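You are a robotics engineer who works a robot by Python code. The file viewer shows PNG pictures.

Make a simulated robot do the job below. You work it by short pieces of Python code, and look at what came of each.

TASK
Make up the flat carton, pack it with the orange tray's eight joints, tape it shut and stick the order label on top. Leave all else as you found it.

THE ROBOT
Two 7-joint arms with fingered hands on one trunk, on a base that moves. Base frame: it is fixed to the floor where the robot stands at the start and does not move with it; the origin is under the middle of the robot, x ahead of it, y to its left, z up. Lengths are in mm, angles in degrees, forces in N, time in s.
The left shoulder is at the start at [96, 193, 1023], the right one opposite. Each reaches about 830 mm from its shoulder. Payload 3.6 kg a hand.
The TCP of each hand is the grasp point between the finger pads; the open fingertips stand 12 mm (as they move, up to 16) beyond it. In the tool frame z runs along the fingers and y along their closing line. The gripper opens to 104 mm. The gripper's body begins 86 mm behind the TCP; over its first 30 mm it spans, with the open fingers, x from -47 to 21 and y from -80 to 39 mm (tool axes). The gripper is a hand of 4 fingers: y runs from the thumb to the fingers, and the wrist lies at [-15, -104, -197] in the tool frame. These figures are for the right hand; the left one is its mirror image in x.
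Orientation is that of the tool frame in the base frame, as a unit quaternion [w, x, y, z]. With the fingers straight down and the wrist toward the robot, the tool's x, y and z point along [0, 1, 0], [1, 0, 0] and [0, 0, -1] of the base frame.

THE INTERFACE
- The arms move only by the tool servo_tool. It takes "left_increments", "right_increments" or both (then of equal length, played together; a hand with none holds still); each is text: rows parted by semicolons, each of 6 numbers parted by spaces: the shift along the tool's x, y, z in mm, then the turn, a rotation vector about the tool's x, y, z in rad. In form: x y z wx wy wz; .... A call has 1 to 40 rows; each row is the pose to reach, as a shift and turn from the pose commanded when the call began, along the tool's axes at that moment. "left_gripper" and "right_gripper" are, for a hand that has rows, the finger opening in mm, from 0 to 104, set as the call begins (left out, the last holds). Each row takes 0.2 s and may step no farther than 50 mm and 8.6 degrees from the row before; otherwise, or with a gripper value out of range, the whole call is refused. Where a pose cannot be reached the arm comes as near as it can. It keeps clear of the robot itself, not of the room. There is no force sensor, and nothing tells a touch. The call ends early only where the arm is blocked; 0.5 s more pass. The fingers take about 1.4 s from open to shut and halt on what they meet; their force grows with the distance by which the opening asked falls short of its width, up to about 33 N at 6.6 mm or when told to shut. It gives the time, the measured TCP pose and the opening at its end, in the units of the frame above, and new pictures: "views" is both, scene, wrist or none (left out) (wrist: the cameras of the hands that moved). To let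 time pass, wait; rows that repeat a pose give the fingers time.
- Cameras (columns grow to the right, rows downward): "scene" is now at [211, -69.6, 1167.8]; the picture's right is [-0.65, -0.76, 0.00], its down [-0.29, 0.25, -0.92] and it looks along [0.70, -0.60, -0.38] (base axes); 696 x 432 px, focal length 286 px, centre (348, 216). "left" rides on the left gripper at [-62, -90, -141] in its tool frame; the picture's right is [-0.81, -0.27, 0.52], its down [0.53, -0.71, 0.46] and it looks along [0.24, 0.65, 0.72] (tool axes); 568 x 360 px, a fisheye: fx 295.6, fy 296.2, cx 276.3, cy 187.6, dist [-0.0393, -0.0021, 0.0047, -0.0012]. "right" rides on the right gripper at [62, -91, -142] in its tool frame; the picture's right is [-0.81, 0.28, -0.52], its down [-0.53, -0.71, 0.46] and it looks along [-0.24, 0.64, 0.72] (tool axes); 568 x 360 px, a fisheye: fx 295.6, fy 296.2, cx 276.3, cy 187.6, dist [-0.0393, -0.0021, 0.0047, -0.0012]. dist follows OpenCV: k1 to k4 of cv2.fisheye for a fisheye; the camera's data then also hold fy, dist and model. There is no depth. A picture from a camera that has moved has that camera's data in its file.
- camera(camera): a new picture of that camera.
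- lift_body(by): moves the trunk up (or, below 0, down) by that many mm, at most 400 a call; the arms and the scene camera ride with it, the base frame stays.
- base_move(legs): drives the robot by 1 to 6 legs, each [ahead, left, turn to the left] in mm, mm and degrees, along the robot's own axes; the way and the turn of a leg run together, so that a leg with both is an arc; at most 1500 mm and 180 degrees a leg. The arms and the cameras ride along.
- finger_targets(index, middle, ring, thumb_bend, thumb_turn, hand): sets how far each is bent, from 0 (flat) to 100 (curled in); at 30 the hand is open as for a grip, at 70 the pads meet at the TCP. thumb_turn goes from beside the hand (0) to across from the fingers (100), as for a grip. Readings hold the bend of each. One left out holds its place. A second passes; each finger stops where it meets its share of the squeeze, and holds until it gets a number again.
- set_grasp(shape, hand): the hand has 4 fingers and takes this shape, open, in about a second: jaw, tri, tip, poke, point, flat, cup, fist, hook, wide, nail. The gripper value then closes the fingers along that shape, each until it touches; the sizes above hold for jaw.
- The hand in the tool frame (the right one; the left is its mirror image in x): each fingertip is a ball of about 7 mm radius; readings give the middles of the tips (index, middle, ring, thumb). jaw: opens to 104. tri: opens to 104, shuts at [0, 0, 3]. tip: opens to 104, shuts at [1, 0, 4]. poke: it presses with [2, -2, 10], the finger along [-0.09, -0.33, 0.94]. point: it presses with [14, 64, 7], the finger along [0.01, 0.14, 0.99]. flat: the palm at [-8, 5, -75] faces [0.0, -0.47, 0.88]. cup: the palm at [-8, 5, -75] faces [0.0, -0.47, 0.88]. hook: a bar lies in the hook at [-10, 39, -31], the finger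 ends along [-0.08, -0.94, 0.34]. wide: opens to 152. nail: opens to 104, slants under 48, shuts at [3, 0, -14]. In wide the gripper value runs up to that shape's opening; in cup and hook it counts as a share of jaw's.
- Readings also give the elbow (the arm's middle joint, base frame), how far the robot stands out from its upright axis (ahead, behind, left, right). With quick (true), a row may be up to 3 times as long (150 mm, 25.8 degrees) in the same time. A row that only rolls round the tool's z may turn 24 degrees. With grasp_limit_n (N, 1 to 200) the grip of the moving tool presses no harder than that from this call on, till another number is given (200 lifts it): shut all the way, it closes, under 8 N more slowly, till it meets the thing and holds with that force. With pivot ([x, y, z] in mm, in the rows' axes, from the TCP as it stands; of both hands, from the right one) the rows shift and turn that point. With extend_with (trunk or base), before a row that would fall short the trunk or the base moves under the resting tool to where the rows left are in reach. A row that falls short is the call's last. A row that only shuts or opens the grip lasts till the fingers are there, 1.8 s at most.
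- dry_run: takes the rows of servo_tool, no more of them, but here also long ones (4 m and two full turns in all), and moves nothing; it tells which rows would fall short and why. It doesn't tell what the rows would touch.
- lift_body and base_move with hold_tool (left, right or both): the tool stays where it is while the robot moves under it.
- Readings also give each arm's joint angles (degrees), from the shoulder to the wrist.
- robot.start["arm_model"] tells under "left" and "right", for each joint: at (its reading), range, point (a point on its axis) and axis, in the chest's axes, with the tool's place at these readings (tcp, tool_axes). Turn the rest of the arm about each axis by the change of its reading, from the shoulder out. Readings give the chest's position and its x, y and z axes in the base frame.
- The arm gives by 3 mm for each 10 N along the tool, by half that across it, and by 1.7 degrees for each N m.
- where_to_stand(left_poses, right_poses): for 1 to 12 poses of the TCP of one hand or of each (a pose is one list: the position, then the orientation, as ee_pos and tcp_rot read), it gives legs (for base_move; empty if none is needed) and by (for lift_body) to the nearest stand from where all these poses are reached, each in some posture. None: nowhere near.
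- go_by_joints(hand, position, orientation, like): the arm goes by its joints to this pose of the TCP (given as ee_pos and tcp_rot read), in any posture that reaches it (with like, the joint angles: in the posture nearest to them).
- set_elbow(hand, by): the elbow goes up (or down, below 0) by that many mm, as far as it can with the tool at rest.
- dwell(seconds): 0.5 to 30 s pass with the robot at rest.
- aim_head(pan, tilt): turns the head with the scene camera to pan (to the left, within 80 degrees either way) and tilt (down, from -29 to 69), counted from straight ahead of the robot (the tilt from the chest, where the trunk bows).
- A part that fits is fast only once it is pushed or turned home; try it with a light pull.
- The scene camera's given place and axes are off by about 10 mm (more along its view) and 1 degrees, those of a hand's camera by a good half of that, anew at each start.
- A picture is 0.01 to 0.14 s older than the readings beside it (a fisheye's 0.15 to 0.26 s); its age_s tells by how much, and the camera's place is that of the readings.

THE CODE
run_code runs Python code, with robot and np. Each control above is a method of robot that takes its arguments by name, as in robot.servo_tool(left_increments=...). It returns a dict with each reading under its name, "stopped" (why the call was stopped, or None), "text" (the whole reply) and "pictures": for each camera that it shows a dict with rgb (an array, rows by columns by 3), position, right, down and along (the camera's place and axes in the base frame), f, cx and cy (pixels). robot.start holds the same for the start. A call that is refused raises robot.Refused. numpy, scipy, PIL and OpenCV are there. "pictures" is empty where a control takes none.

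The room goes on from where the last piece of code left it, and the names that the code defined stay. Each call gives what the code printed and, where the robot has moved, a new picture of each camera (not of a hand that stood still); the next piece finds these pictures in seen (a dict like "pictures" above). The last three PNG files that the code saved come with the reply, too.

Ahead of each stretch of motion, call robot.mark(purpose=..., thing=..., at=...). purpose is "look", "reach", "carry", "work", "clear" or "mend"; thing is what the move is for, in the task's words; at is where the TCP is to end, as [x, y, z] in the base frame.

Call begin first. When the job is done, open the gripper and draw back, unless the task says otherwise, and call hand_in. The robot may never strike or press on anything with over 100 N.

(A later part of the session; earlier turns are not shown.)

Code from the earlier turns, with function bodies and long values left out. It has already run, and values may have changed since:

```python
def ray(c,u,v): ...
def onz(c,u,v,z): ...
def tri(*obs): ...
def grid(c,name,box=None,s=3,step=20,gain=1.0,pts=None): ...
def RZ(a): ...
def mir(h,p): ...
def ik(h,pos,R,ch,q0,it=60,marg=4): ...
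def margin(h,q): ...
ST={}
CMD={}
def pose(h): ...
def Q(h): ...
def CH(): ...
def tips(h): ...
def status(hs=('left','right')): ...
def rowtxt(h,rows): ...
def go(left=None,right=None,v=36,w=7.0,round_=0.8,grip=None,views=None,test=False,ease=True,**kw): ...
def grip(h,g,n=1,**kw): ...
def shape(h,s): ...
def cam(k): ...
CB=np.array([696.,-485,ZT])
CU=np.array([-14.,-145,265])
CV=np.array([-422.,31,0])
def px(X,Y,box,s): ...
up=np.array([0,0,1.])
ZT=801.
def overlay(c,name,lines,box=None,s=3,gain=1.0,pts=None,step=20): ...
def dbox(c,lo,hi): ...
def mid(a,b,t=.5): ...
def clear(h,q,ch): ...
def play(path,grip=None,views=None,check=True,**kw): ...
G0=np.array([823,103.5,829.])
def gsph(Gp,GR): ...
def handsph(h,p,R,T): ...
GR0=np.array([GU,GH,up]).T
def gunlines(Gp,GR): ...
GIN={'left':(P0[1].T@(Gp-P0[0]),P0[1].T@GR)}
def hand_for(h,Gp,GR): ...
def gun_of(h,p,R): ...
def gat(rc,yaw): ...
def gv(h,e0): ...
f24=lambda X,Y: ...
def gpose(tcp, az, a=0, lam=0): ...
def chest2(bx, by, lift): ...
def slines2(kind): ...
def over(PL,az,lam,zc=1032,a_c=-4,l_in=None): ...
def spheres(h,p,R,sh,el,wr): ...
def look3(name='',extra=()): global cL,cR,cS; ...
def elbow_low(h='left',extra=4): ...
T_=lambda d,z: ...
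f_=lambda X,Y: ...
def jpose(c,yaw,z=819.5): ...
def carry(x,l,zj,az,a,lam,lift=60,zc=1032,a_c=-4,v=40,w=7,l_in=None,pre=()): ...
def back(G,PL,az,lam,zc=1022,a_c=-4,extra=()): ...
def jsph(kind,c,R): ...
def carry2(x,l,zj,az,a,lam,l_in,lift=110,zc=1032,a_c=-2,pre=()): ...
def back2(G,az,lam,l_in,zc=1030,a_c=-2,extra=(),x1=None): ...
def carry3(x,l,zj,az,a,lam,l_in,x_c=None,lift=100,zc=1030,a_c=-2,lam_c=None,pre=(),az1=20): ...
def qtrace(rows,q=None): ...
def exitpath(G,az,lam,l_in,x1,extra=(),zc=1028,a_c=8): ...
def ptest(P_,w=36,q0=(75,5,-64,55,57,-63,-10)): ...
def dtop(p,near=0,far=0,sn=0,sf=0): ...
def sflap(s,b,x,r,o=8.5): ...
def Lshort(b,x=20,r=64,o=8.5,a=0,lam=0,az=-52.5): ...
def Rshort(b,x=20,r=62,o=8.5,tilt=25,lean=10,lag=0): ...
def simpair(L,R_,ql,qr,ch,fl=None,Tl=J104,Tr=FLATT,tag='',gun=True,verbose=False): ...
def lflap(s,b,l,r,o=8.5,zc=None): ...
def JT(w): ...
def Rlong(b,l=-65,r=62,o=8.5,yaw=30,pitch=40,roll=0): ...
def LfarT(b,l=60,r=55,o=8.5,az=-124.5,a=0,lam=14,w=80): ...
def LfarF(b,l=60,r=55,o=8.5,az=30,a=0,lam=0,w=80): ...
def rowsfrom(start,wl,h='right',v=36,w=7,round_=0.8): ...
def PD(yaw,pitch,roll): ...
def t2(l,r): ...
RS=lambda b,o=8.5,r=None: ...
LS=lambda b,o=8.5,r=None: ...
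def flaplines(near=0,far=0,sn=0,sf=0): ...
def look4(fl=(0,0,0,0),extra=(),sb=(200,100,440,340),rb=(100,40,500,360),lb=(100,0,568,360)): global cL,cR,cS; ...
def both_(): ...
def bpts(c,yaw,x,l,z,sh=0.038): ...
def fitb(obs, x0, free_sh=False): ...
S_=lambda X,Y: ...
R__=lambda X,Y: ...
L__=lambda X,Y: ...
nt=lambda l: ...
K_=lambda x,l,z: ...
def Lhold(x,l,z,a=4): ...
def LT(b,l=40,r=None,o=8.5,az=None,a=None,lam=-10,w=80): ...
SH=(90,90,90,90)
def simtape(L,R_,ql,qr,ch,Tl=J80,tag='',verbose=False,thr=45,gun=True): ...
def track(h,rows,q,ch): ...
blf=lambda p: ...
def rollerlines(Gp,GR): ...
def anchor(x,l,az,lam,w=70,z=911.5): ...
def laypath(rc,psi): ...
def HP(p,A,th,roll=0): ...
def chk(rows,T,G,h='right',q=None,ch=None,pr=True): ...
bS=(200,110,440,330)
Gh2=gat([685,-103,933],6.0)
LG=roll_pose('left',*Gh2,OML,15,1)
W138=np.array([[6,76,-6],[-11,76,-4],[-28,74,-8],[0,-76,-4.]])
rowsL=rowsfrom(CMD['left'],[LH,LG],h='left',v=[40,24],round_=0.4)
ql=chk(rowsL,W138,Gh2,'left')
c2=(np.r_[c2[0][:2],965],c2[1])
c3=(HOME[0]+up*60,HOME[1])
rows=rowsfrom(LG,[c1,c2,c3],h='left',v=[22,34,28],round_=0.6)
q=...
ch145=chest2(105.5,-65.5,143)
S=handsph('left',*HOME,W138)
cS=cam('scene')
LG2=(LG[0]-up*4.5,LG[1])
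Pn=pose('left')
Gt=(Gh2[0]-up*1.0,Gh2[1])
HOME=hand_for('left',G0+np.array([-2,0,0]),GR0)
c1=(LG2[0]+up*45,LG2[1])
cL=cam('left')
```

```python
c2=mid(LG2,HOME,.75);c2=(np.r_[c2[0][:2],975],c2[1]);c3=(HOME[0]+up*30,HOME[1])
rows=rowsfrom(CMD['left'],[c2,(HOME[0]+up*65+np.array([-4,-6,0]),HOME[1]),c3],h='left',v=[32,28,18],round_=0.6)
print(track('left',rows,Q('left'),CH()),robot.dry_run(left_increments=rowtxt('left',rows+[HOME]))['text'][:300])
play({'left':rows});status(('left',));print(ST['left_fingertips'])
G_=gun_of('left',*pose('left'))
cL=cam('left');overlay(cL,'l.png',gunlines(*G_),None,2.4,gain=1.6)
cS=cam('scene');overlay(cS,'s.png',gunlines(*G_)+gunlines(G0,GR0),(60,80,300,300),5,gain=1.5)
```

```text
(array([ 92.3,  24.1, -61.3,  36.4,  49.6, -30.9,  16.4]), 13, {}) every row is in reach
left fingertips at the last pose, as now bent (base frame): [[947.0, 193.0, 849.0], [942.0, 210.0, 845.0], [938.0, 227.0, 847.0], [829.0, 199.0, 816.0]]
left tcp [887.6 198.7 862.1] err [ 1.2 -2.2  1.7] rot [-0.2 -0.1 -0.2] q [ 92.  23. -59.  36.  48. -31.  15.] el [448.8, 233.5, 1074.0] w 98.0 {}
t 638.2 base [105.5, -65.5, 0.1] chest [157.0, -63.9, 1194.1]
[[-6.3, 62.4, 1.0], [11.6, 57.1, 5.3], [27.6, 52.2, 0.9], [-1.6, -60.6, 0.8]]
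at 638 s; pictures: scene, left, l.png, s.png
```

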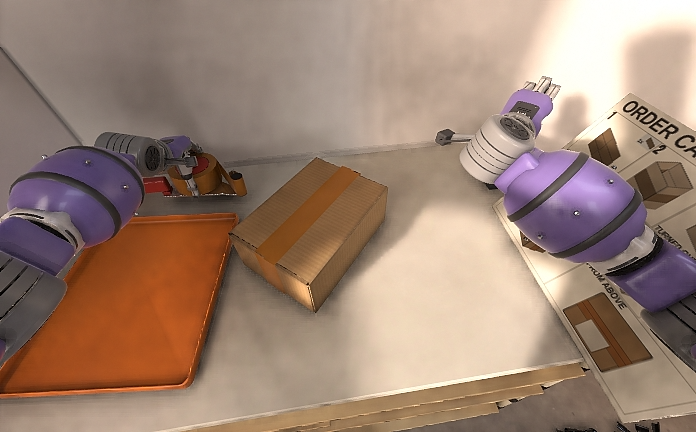

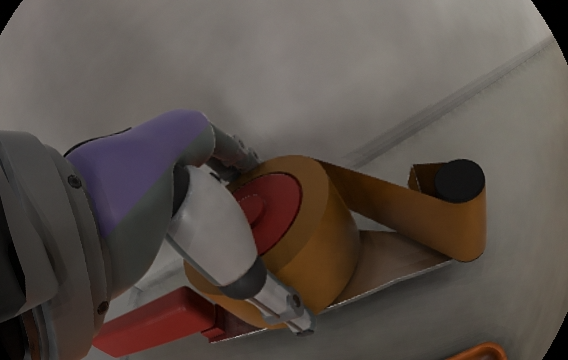

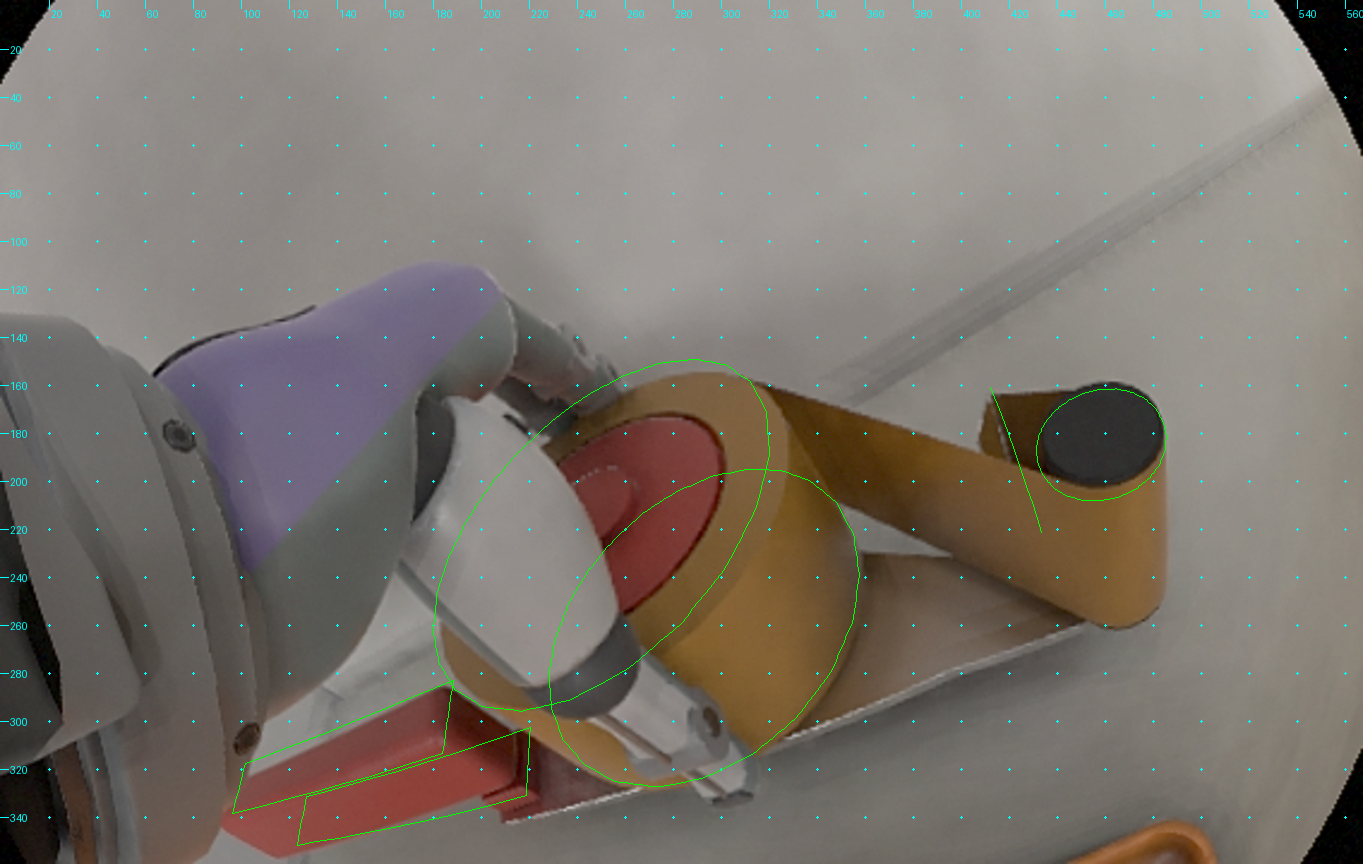

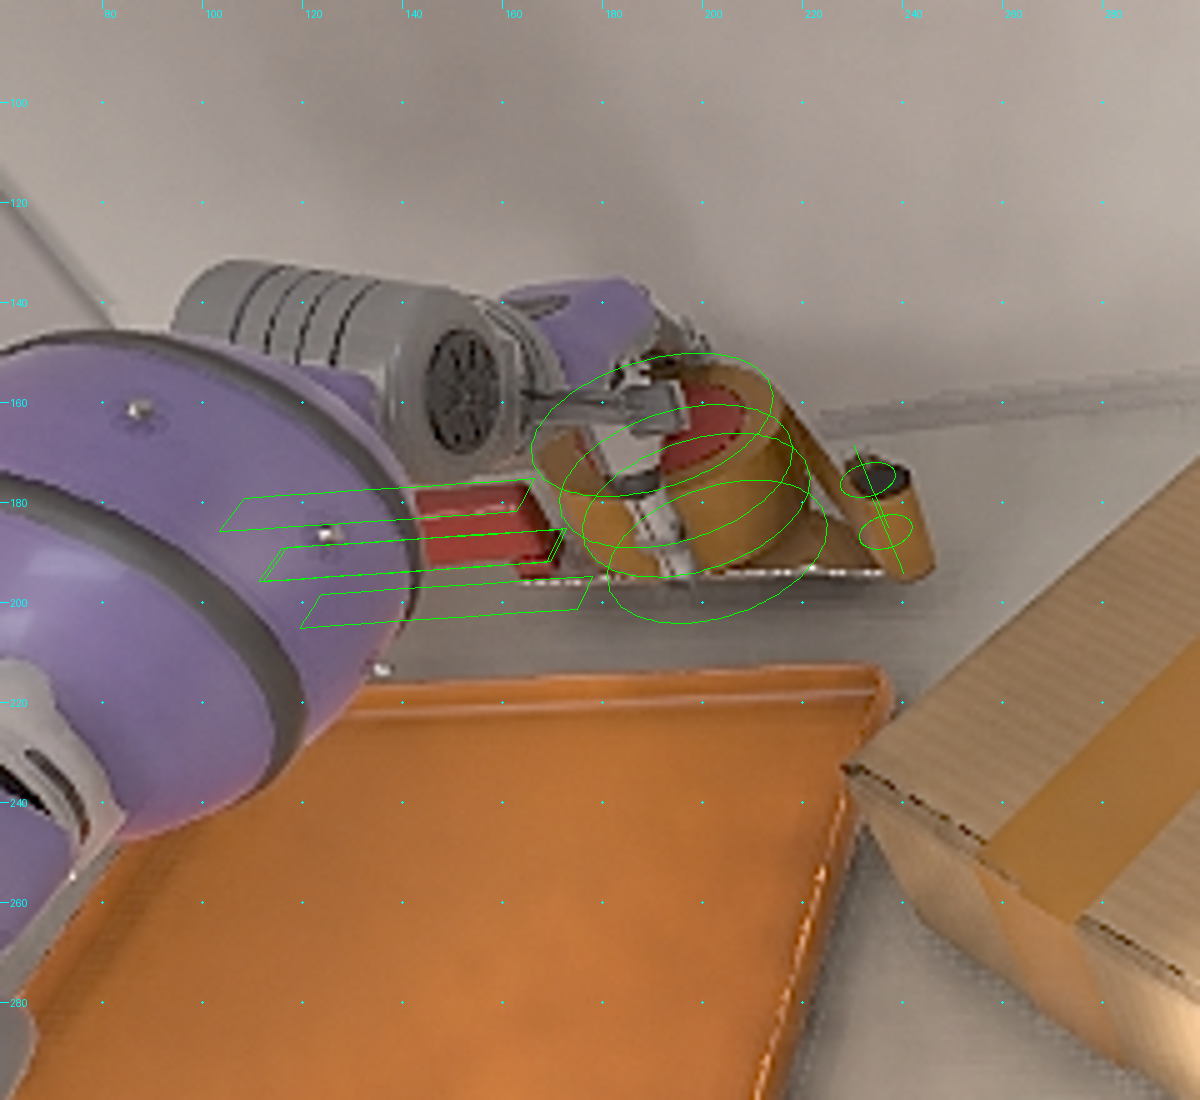

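```python
HF=(HOME[0]+np.array([0,2,0.5]),HOME[1])
go(left=[(HF[0]+up*8,HF[1]),HF],v=[14,6],round_=0.3);print(gv('left',np.zeros(3)),np.round(Q('left')))
cL=cam('left');overlay(cL,'l.png',gunlines(G0,GR0),None,2.4,gain=1.8)
```

```text
('give x,l,z', array([-0.9, -0.7,  4.4]), 'rot', array([-0.2,  0.1, -0.2])) [ 91.  20. -58.  27.  53. -26.   8.]
at 639 s; pictures: scene, left, l.png
```

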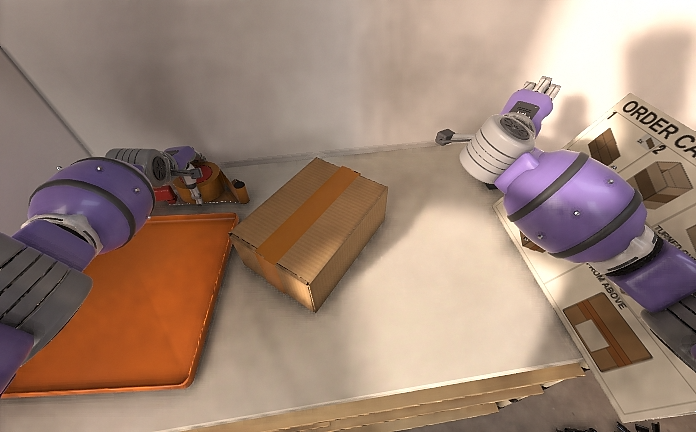

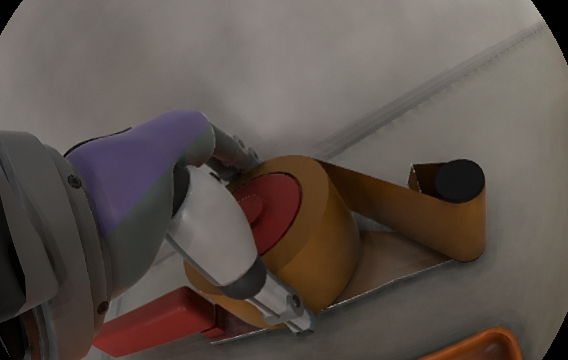

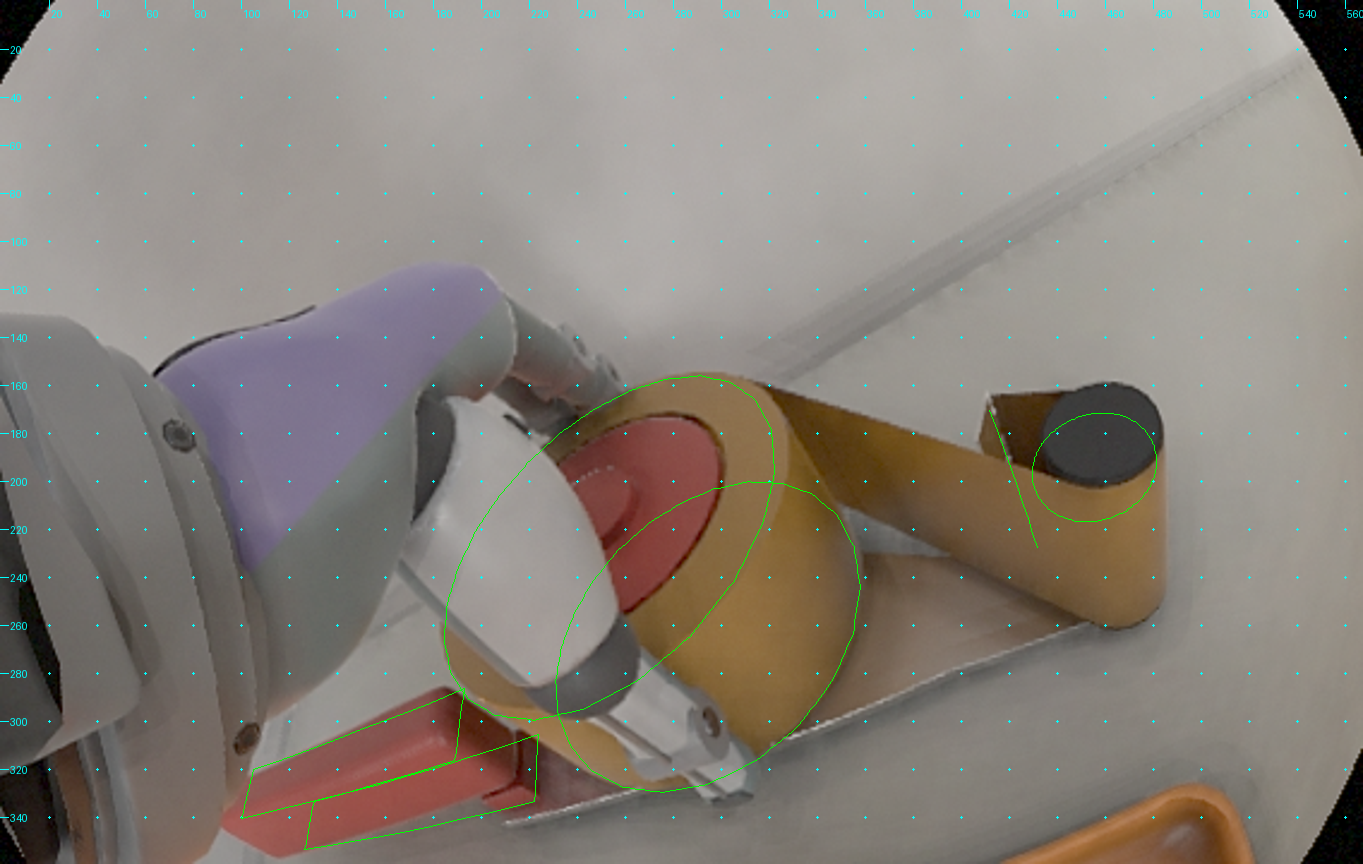

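```python
robot.mark(purpose='clear',thing='tape gun',at=[float(x) for x in HF[0]+up*80])
play({'left':[(HF[0]+up*1.5,HF[1])]*3},grip={'left':130});print(ST['left_grip_width'],[np.round(t) for t in tips('left')])
go(left=[(HF[0]+up*55+np.array([-2,0,0]),HF[1]),(HF[0]+up*85+np.array([-35,25,0]),HF[1])],v=[22,30],round_=0.5);status(('left',))
cL=cam('left');overlay(cL,'l.png',gunlines(G0,GR0),None,2.4,gain=1.8)
cS=cam('scene');overlay(cS,'s.png',gunlines(G0,GR0),(0,100,300,432),4,gain=1.5)
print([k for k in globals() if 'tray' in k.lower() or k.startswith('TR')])
```

```text
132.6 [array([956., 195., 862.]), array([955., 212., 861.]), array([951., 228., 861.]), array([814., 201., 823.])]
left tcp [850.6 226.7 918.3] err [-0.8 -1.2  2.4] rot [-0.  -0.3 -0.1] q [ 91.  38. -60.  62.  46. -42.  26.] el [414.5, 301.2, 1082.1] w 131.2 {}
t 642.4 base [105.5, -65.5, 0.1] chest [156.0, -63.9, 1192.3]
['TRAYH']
at 642 s; pictures: scene, left, l.png, s.png
```

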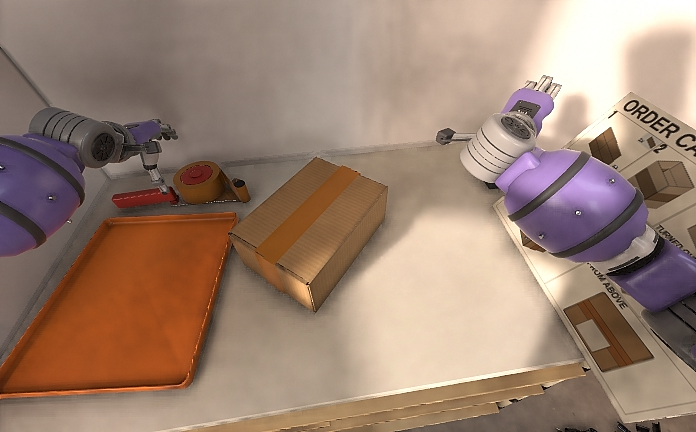

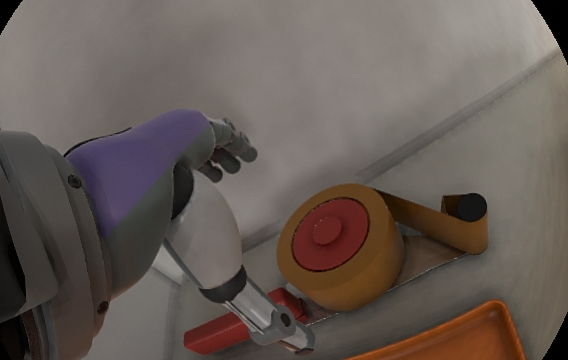

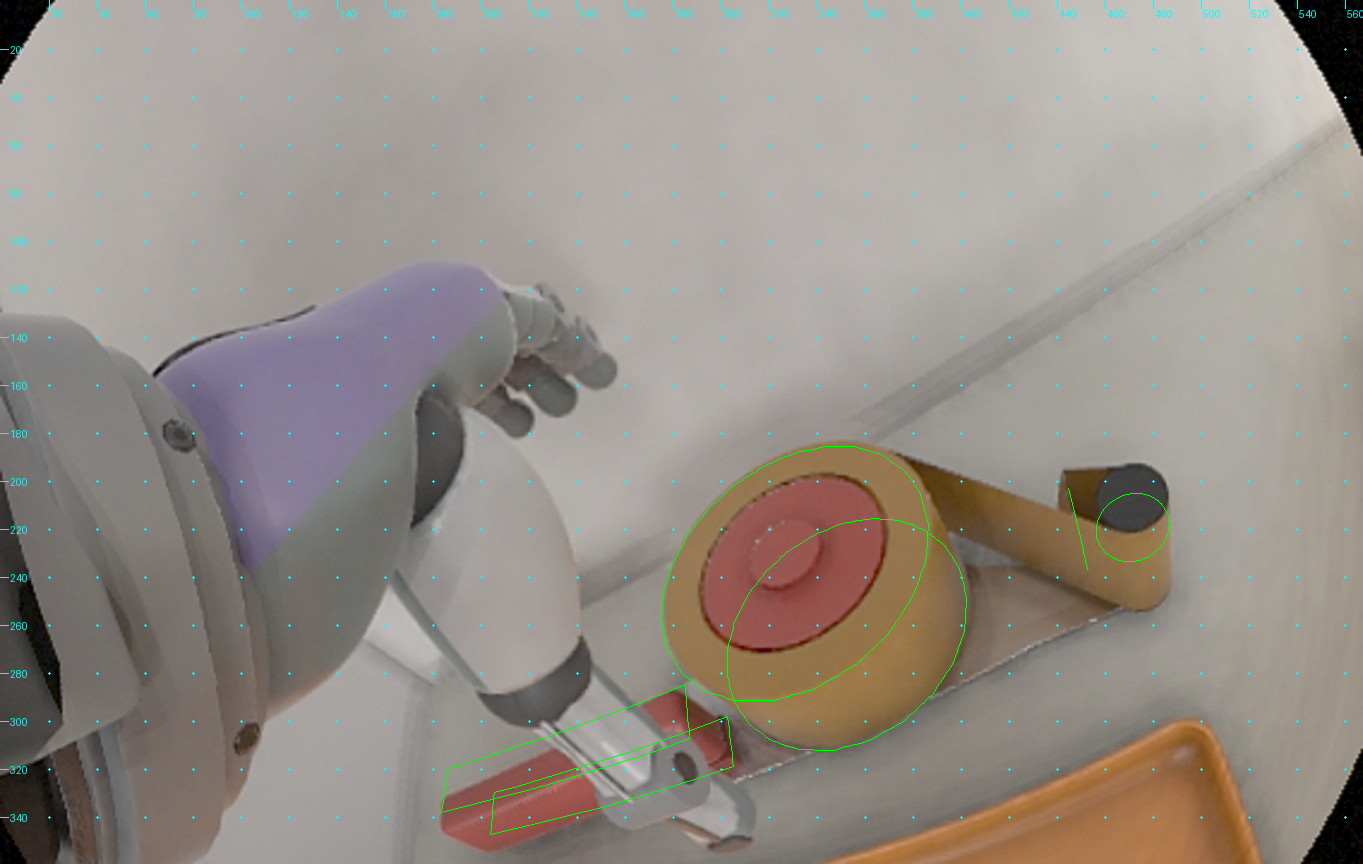

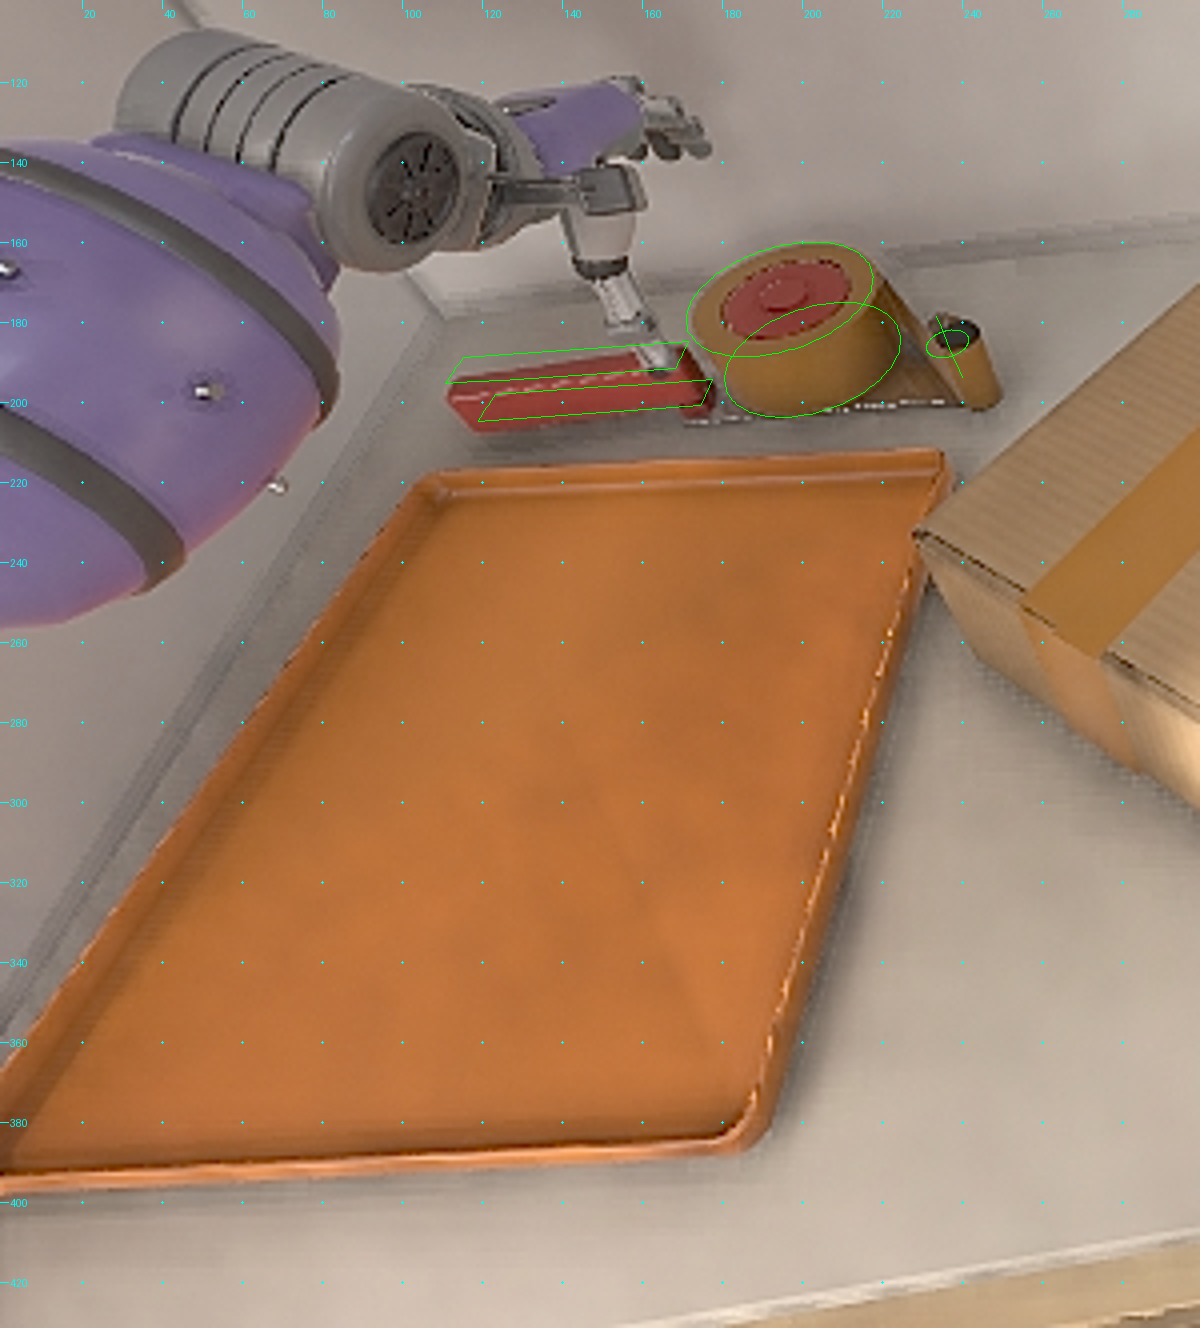

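```python
bT=(0,100,300,432)
for nm,uv in(('RB',(946,448)),('LB',(422,472)),('RF',(757,1152)),('back mid',(690,460)),('front left',(0,1186))): print(nm,np.round(onz(cS,*px(*uv,bT,4),821)))
print('left cam RB',np.round(onz(cL,*f24(1205,712),821)),np.round(onz(cL,*f24(830,860),821)))
Gk=gat([888,207,829],-3)
T1=gpose((757,318,821),-8,6,-2);print([np.round(T1[0]+T1[1]@mir('left',t)) for t in JT(104)])
cpt=np.array([808,324,815.]);T2=(cpt+np.array([-39,20,0])+RZ(5.5)@(T1[0]-cpt),RZ(5.5)@T1[1])
rows=rowsfrom(CMD['left'],[(T1[0]+up*55+np.array([0,-8,0]),T1[1]),T1,T2],h='left',v=[34,16,12],round_=0.3)
q=chk(rows,JT(104),Gk,'left')
```

```text
RB [772. 111. 821.]
LB [812. 404. 821.]
RF [422. 151. 821.]
back mid [791. 254. 821.]
front left [462. 423. 821.]
left cam RB [770. 109. 821.] [790. 234. 821.]
[array([814., 305., 811.]), array([817., 321., 811.]), array([819., 337., 814.]), array([698., 326., 824.])]
0 [846. 233. 913.] [ 91.  39. -60.  61.  48. -43.  24.] 59 0 gun (58, 'fing') box (146, 'cam') {}
1 [828. 248. 906.] [ 91.  41. -60.  62.  53. -46.  19.] 60 0 gun (46, 'fing') box (151, 'cam') {}
2 [804. 269. 896.] [ 91.  44. -61.  62.  60. -50.  12.] 60 0 gun (38, 'fing') box (161, 'cam') {}
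3 [780. 290. 886.] [ 91.  46. -61.  61.  65. -54.   6.] 59 0 gun (28, 'fing') box (174, 'cam') {}
4 [759. 309. 875.] [ 91.  47. -61.  60.  69. -58.   0.] 57 0 gun (27, 'fing') box (185, 'cam') {}
5 [757. 312. 860.] [ 90.  47. -61.  58.  69. -56.  -1.] 56 0 gun (20, 'fing') box (179, 'cam') {}
6 [757. 315. 844.] [ 89.  46. -61.  56.  69. -54.  -2.] 54 0 gun (14, 'fing') box (173, 'cam') {}
7 [757. 317. 829.] [ 88.  45. -61.  53.  70. -52.  -4.] 51 0 gun (14, 'fing') box (168, 'cam') {'tray': (41, 'palm')}
8 [751. 320. 821.] [ 86.  46. -62.  54.  69. -51.  -3.] 52 0 gun (22, 'fing') box (166, 'cam') {'tray': (33, 'palm')}
9 [741. 325. 821.] [ 85.  49. -62.  59.  68. -51.   2.] 57 0 gun (33, 'fing') box (167, 'cam') {'tray': (33, 'palm')}
10 [730. 329. 821.] [ 84.  51. -62.  63.  67. -51.   6.] 61 0 gun (44, 'fing') box (168, 'cam') {'tray': (33, 'palm')}
11 [721. 332. 821.] [ 83.  53. -62.  66.  66. -51.   8.] 64 0 gun (52, 'fing') box (170, 'cam') {'tray': (33, 'palm')}
12 [719. 333. 821.] [ 82.  54. -62.  67.  65. -51.   9.] 64 0 gun (55, 'fing') box (170, 'cam') {'tray': (33, 'palm')}
at 642 s; pictures: none, as the robot has not moved
```

```python
T1=gpose((756,310,822),-8,6,-2);cpt=np.array([807,316,815.]);T2=(cpt+np.array([-41,19,0])+RZ(5.5)@(T1[0]-cpt),RZ(5.5)@T1[1])
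robot.mark(purpose='mend',thing='orange tray',at=[float(x) for x in T2[0]])
go(left=[(T1[0]+up*55+np.array([0,-8,0]),T1[1]),T1],v=[34,16],round_=0.3,grip={'left':104});print(gv('left',np.zeros(3)),[np.round(t) for t in tips('left')])
go(left=[T2],v=10);print(gv('left',np.zeros(3)),[np.round(t) for t in tips('left')])
cS=cam('scene');grid(cS,'s.png',bT,4,gain=1.5);cL=cam('left');grid(cL,'l.png',None,2.4,gain=1.8)
```

```text
('give x,l,z', array([ 0.7, -2.9,  1.3]), 'rot', array([-0.3, -0.3, -0.3])) [array([816., 294., 814.]), array([818., 311., 814.]), array([821., 327., 817.]), array([700., 316., 828.])]
('give x,l,z', array([ 0.5, -2.7,  1.9]), 'rot', array([-0.2, -0.3, -0. ])) [array([776., 314., 815.]), array([777., 331., 815.]), array([778., 347., 818.]), array([659., 324., 828.])]
at 647 s; pictures: scene, left, s.png, l.png
```

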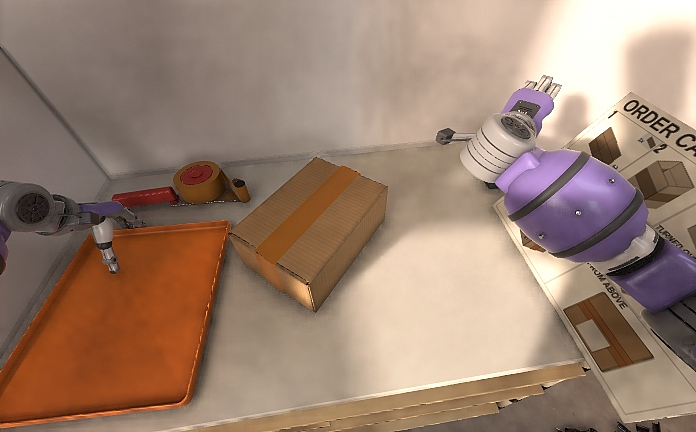

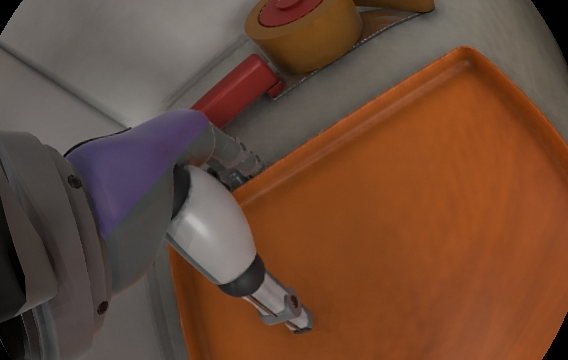

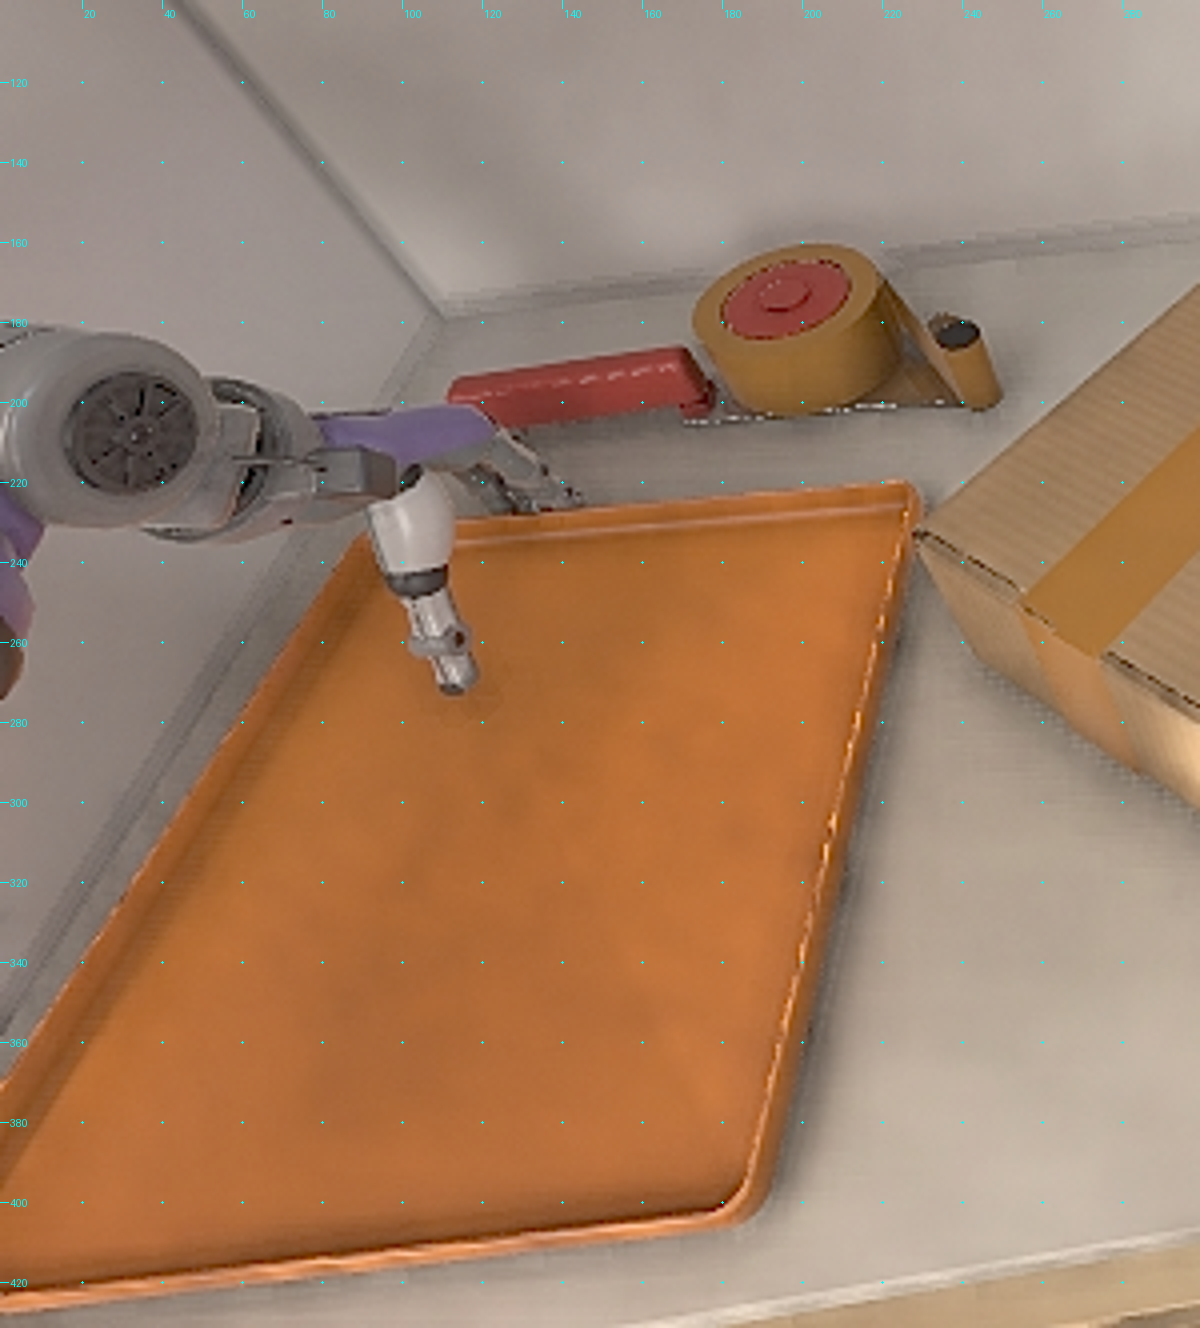

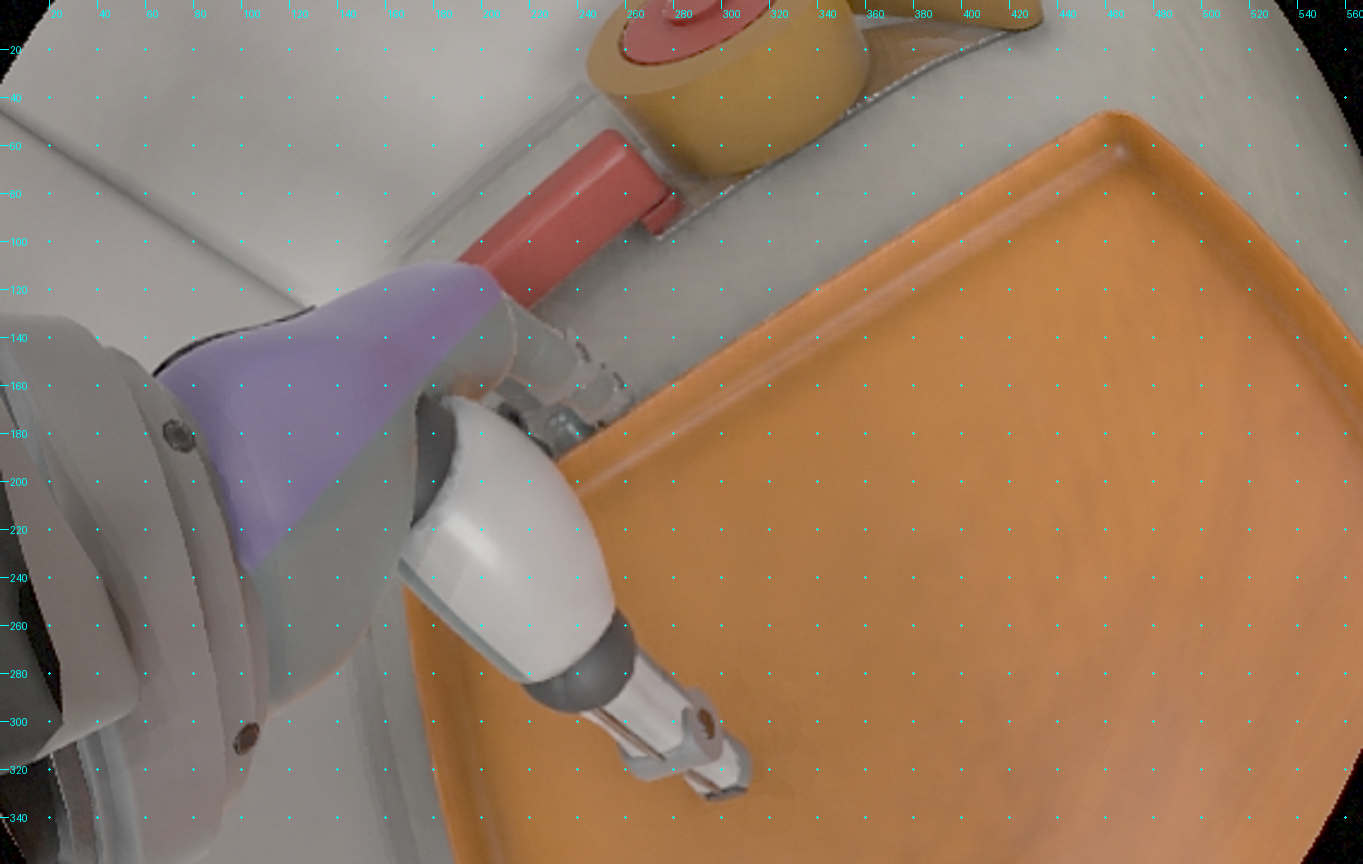

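```python
c=[onz(cS,*px(*uv,bT,4),821) for uv in((916,479),(366,527),(758,1222))];print(np.round(c),'centre',np.round((c[1]+c[2])/2),'yaw',np.degrees(np.arctan2(*(c[0]-c[2])[1::-1])))
cR=cam('right');bl_=(110,230,290,360);grid(cR,'r.png',bl_,7.5,gain=0.9,step=10)
```

```text
[[751. 125. 821.]
 [775. 419. 821.]
 [399. 147. 821.]] centre [587. 283. 821.] yaw -3.4971429458268033
at 647 s; pictures: r.png
```

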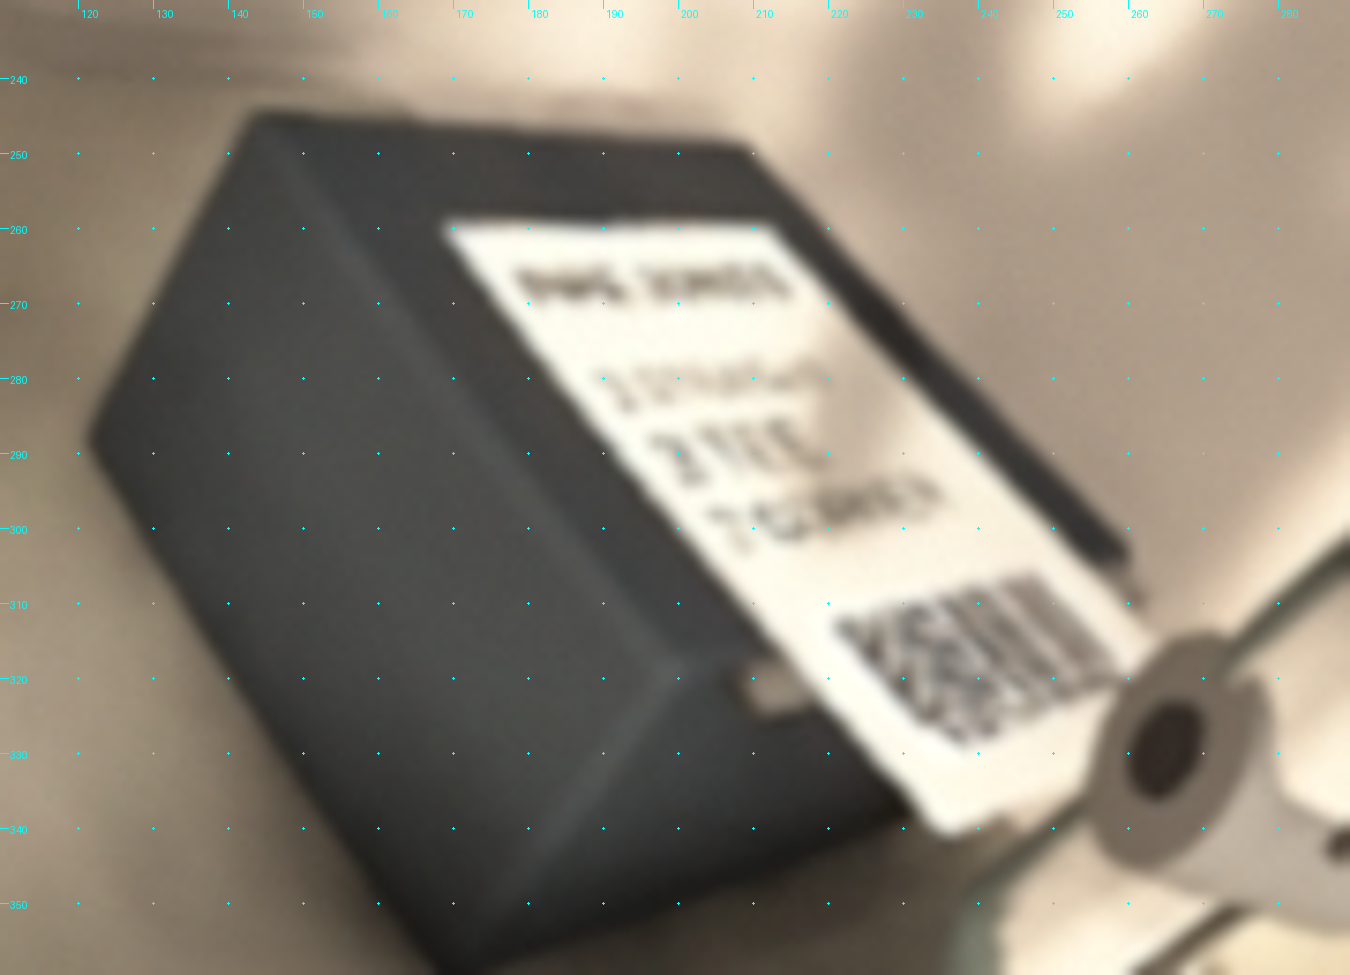

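```python
bZ=(455,115,575,215);S_=lambda X,Y:px(X,Y,bZ,9);R_=lambda X,Y:px(X,Y,bl_,7.5)
obs={'bBL':((142,432),(86,441)),'bFL':((310,670),(452,985)),'tBL':((220,235),(250,107)),'tFL':((408,457),(675,668)),'tBR':((600,190),(747,142)),'lBL':((328,269),(441,222)),'lBR':((593,240),(771,223)),'lFL':((544,542),(940,843)),'bar':((458,491),(757,718))}
for k,(a,b) in obs.items():
    p,e=tri((cS,*S_(*a)),(cR,*R_(*b)));z=801 if k[0]=='b' and k!='bar' else 871
    print(k,'tri',np.round(p),e,'scene',np.round(onz(cS,*S_(*a),z)),'right',np.round(onz(cR,*R_(*b),z)))
def vert(c,uv,xy):
    o,d=ray(c,*uv);t=((xy-o[:2])@d[:2])/(d[:2]@d[:2]);return np.round(o+d*t,1)
for b,t in(('bBL','tBL'),('bFL','tFL')):
    print(t,vert(cS,S_(*obs[t][0]),onz(cS,*S_(*obs[b][0]),801)[:2]),vert(cR,R_(*obs[t][1]),onz(cR,*R_(*obs[b][1]),801)[:2]))
print(cR['position'],cS['position'],CB,CU,CV)
print('card corner',onz(cS,*S_(336,828),803))
```

```text
bBL tri [ 853. -505.  800.] [0.0, 0.0] scene [ 852. -504.  801.] right [ 852. -504.  801.]
bFL tri [ 746. -503.  799.] [0.0, 0.0] scene [ 744. -501.  801.] right [ 745. -501.  801.]
tBL tri [ 861. -513.  865.] [1.1, 1.1] scene [ 851. -506.  871.] right [ 855. -507.  871.]
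tFL tri [ 748. -504.  871.] [0.2, 0.2] scene [ 748. -505.  871.] right [ 748. -504.  871.]
tBR tri [ 846. -619.  874.] [0.3, 0.3] scene [ 849. -622.  871.] right [ 850. -624.  871.]
lBL tri [ 828. -526.  873.] [0.5, 0.5] scene [ 829. -527.  871.] right [ 830. -529.  871.]
lBR tri [ 824. -603.  874.] [0.6, 0.6] scene [ 827. -605.  871.] right [ 828. -609.  871.]
lFL tri [ 712. -521.  870.] [0.4, 0.4] scene [ 711. -520.  871.] right [ 712. -521.  871.]
bar tri [ 740. -517.  865.] [0.7, 0.7] scene [ 733. -510.  871.] right [ 738. -510.  871.]
tBL [ 851.  -505.6  871. ] [ 852.7 -504.   873. ]
tFL [ 744.3 -500.9  874.7] [ 746.4 -500.7  873.7]
[ 658.7 -293.6 1035.8] [ 287.4  -72.3 1295.6] [ 696.  -485.   797.5] [ -14. -145.  265.] [-422.   31.    0.]
card corner [ 685.5 -476.1  803. ]
at 647 s; pictures: none, as the robot has not moved
```

```python
LW=gpose((668,60,1000),-48,-8,10)
l1=(CMD['left'][0]+up*45+np.array([6,-4,0]),CMD['left'][1]);l2=mid(l1,LW,.5);l2=(np.r_[l2[0][:2],975],l2[1])
rows=rowsfrom(CMD['left'],[l1,l2,LW],h='left',v=[24,38,38],round_=0.6);q=chk(rows,JT(60),None,'left',pr=False);print(track('left',rows,Q('left'),CH()),min(min(dtop(c,*SH)-r for c,r,n in handsph('left',*P_,JT(80))) for P_ in rows))
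robot.mark(purpose='clear',thing='orange tray',at=[float(x) for x in LW[0]])
play({'left':rows},grip={'left':104})
robot.mark(purpose='reach',thing='order label',at=[725.,-533.,872.])
shape('right','tip');print(ST['right_fingertips'],ST['right_bend'],ST['right_grip_width']);status()
cL=cam('left');grid(cL,'l.png',None,2.4,gain=1.3);cR=cam('right');grid(cR,'r.png',None,2.4)
```

```text
(array([ 90.8,  48.2, -54.2,  96. ,  88.3, -63.1,  -5.1]), 48, {'lwall': 47, 'tray': 40}) 74.95061333433318
[[-0.3, 58.9, 1.8], [-8.7, -2.8, -45.1], [-25.5, -7.0, -49.7], [-1.1, -60.2, 0.5]] [31.0, 91.0, 91.0, 28.0, 97.0] 97.6
left tcp [ 666.8   60.6 1002.3] err [-1.2  0.6  2.3] rot [ 0.3 -0.1 -0.2] q [ 92.  49. -56.  96.  89. -63.  -5.] el [387.2, 345.4, 1105.5] w 97.9 {}
right tcp [ 716.8 -470.5  990. ] err [-1.1  0.6 -0.2] rot [-0.1  0.1  0.1] q [ 60.  43. -33. 103. -23. -88.  72.] el [326.6, -458.0, 1000.1] w 97.6 {'card': (39, 'fore')}
t 650.7 base [105.5, -65.5, 0.1] chest [155.9, -63.9, 1192.7]
at 652 s; pictures: scene, right, left, l.png, r.png
```

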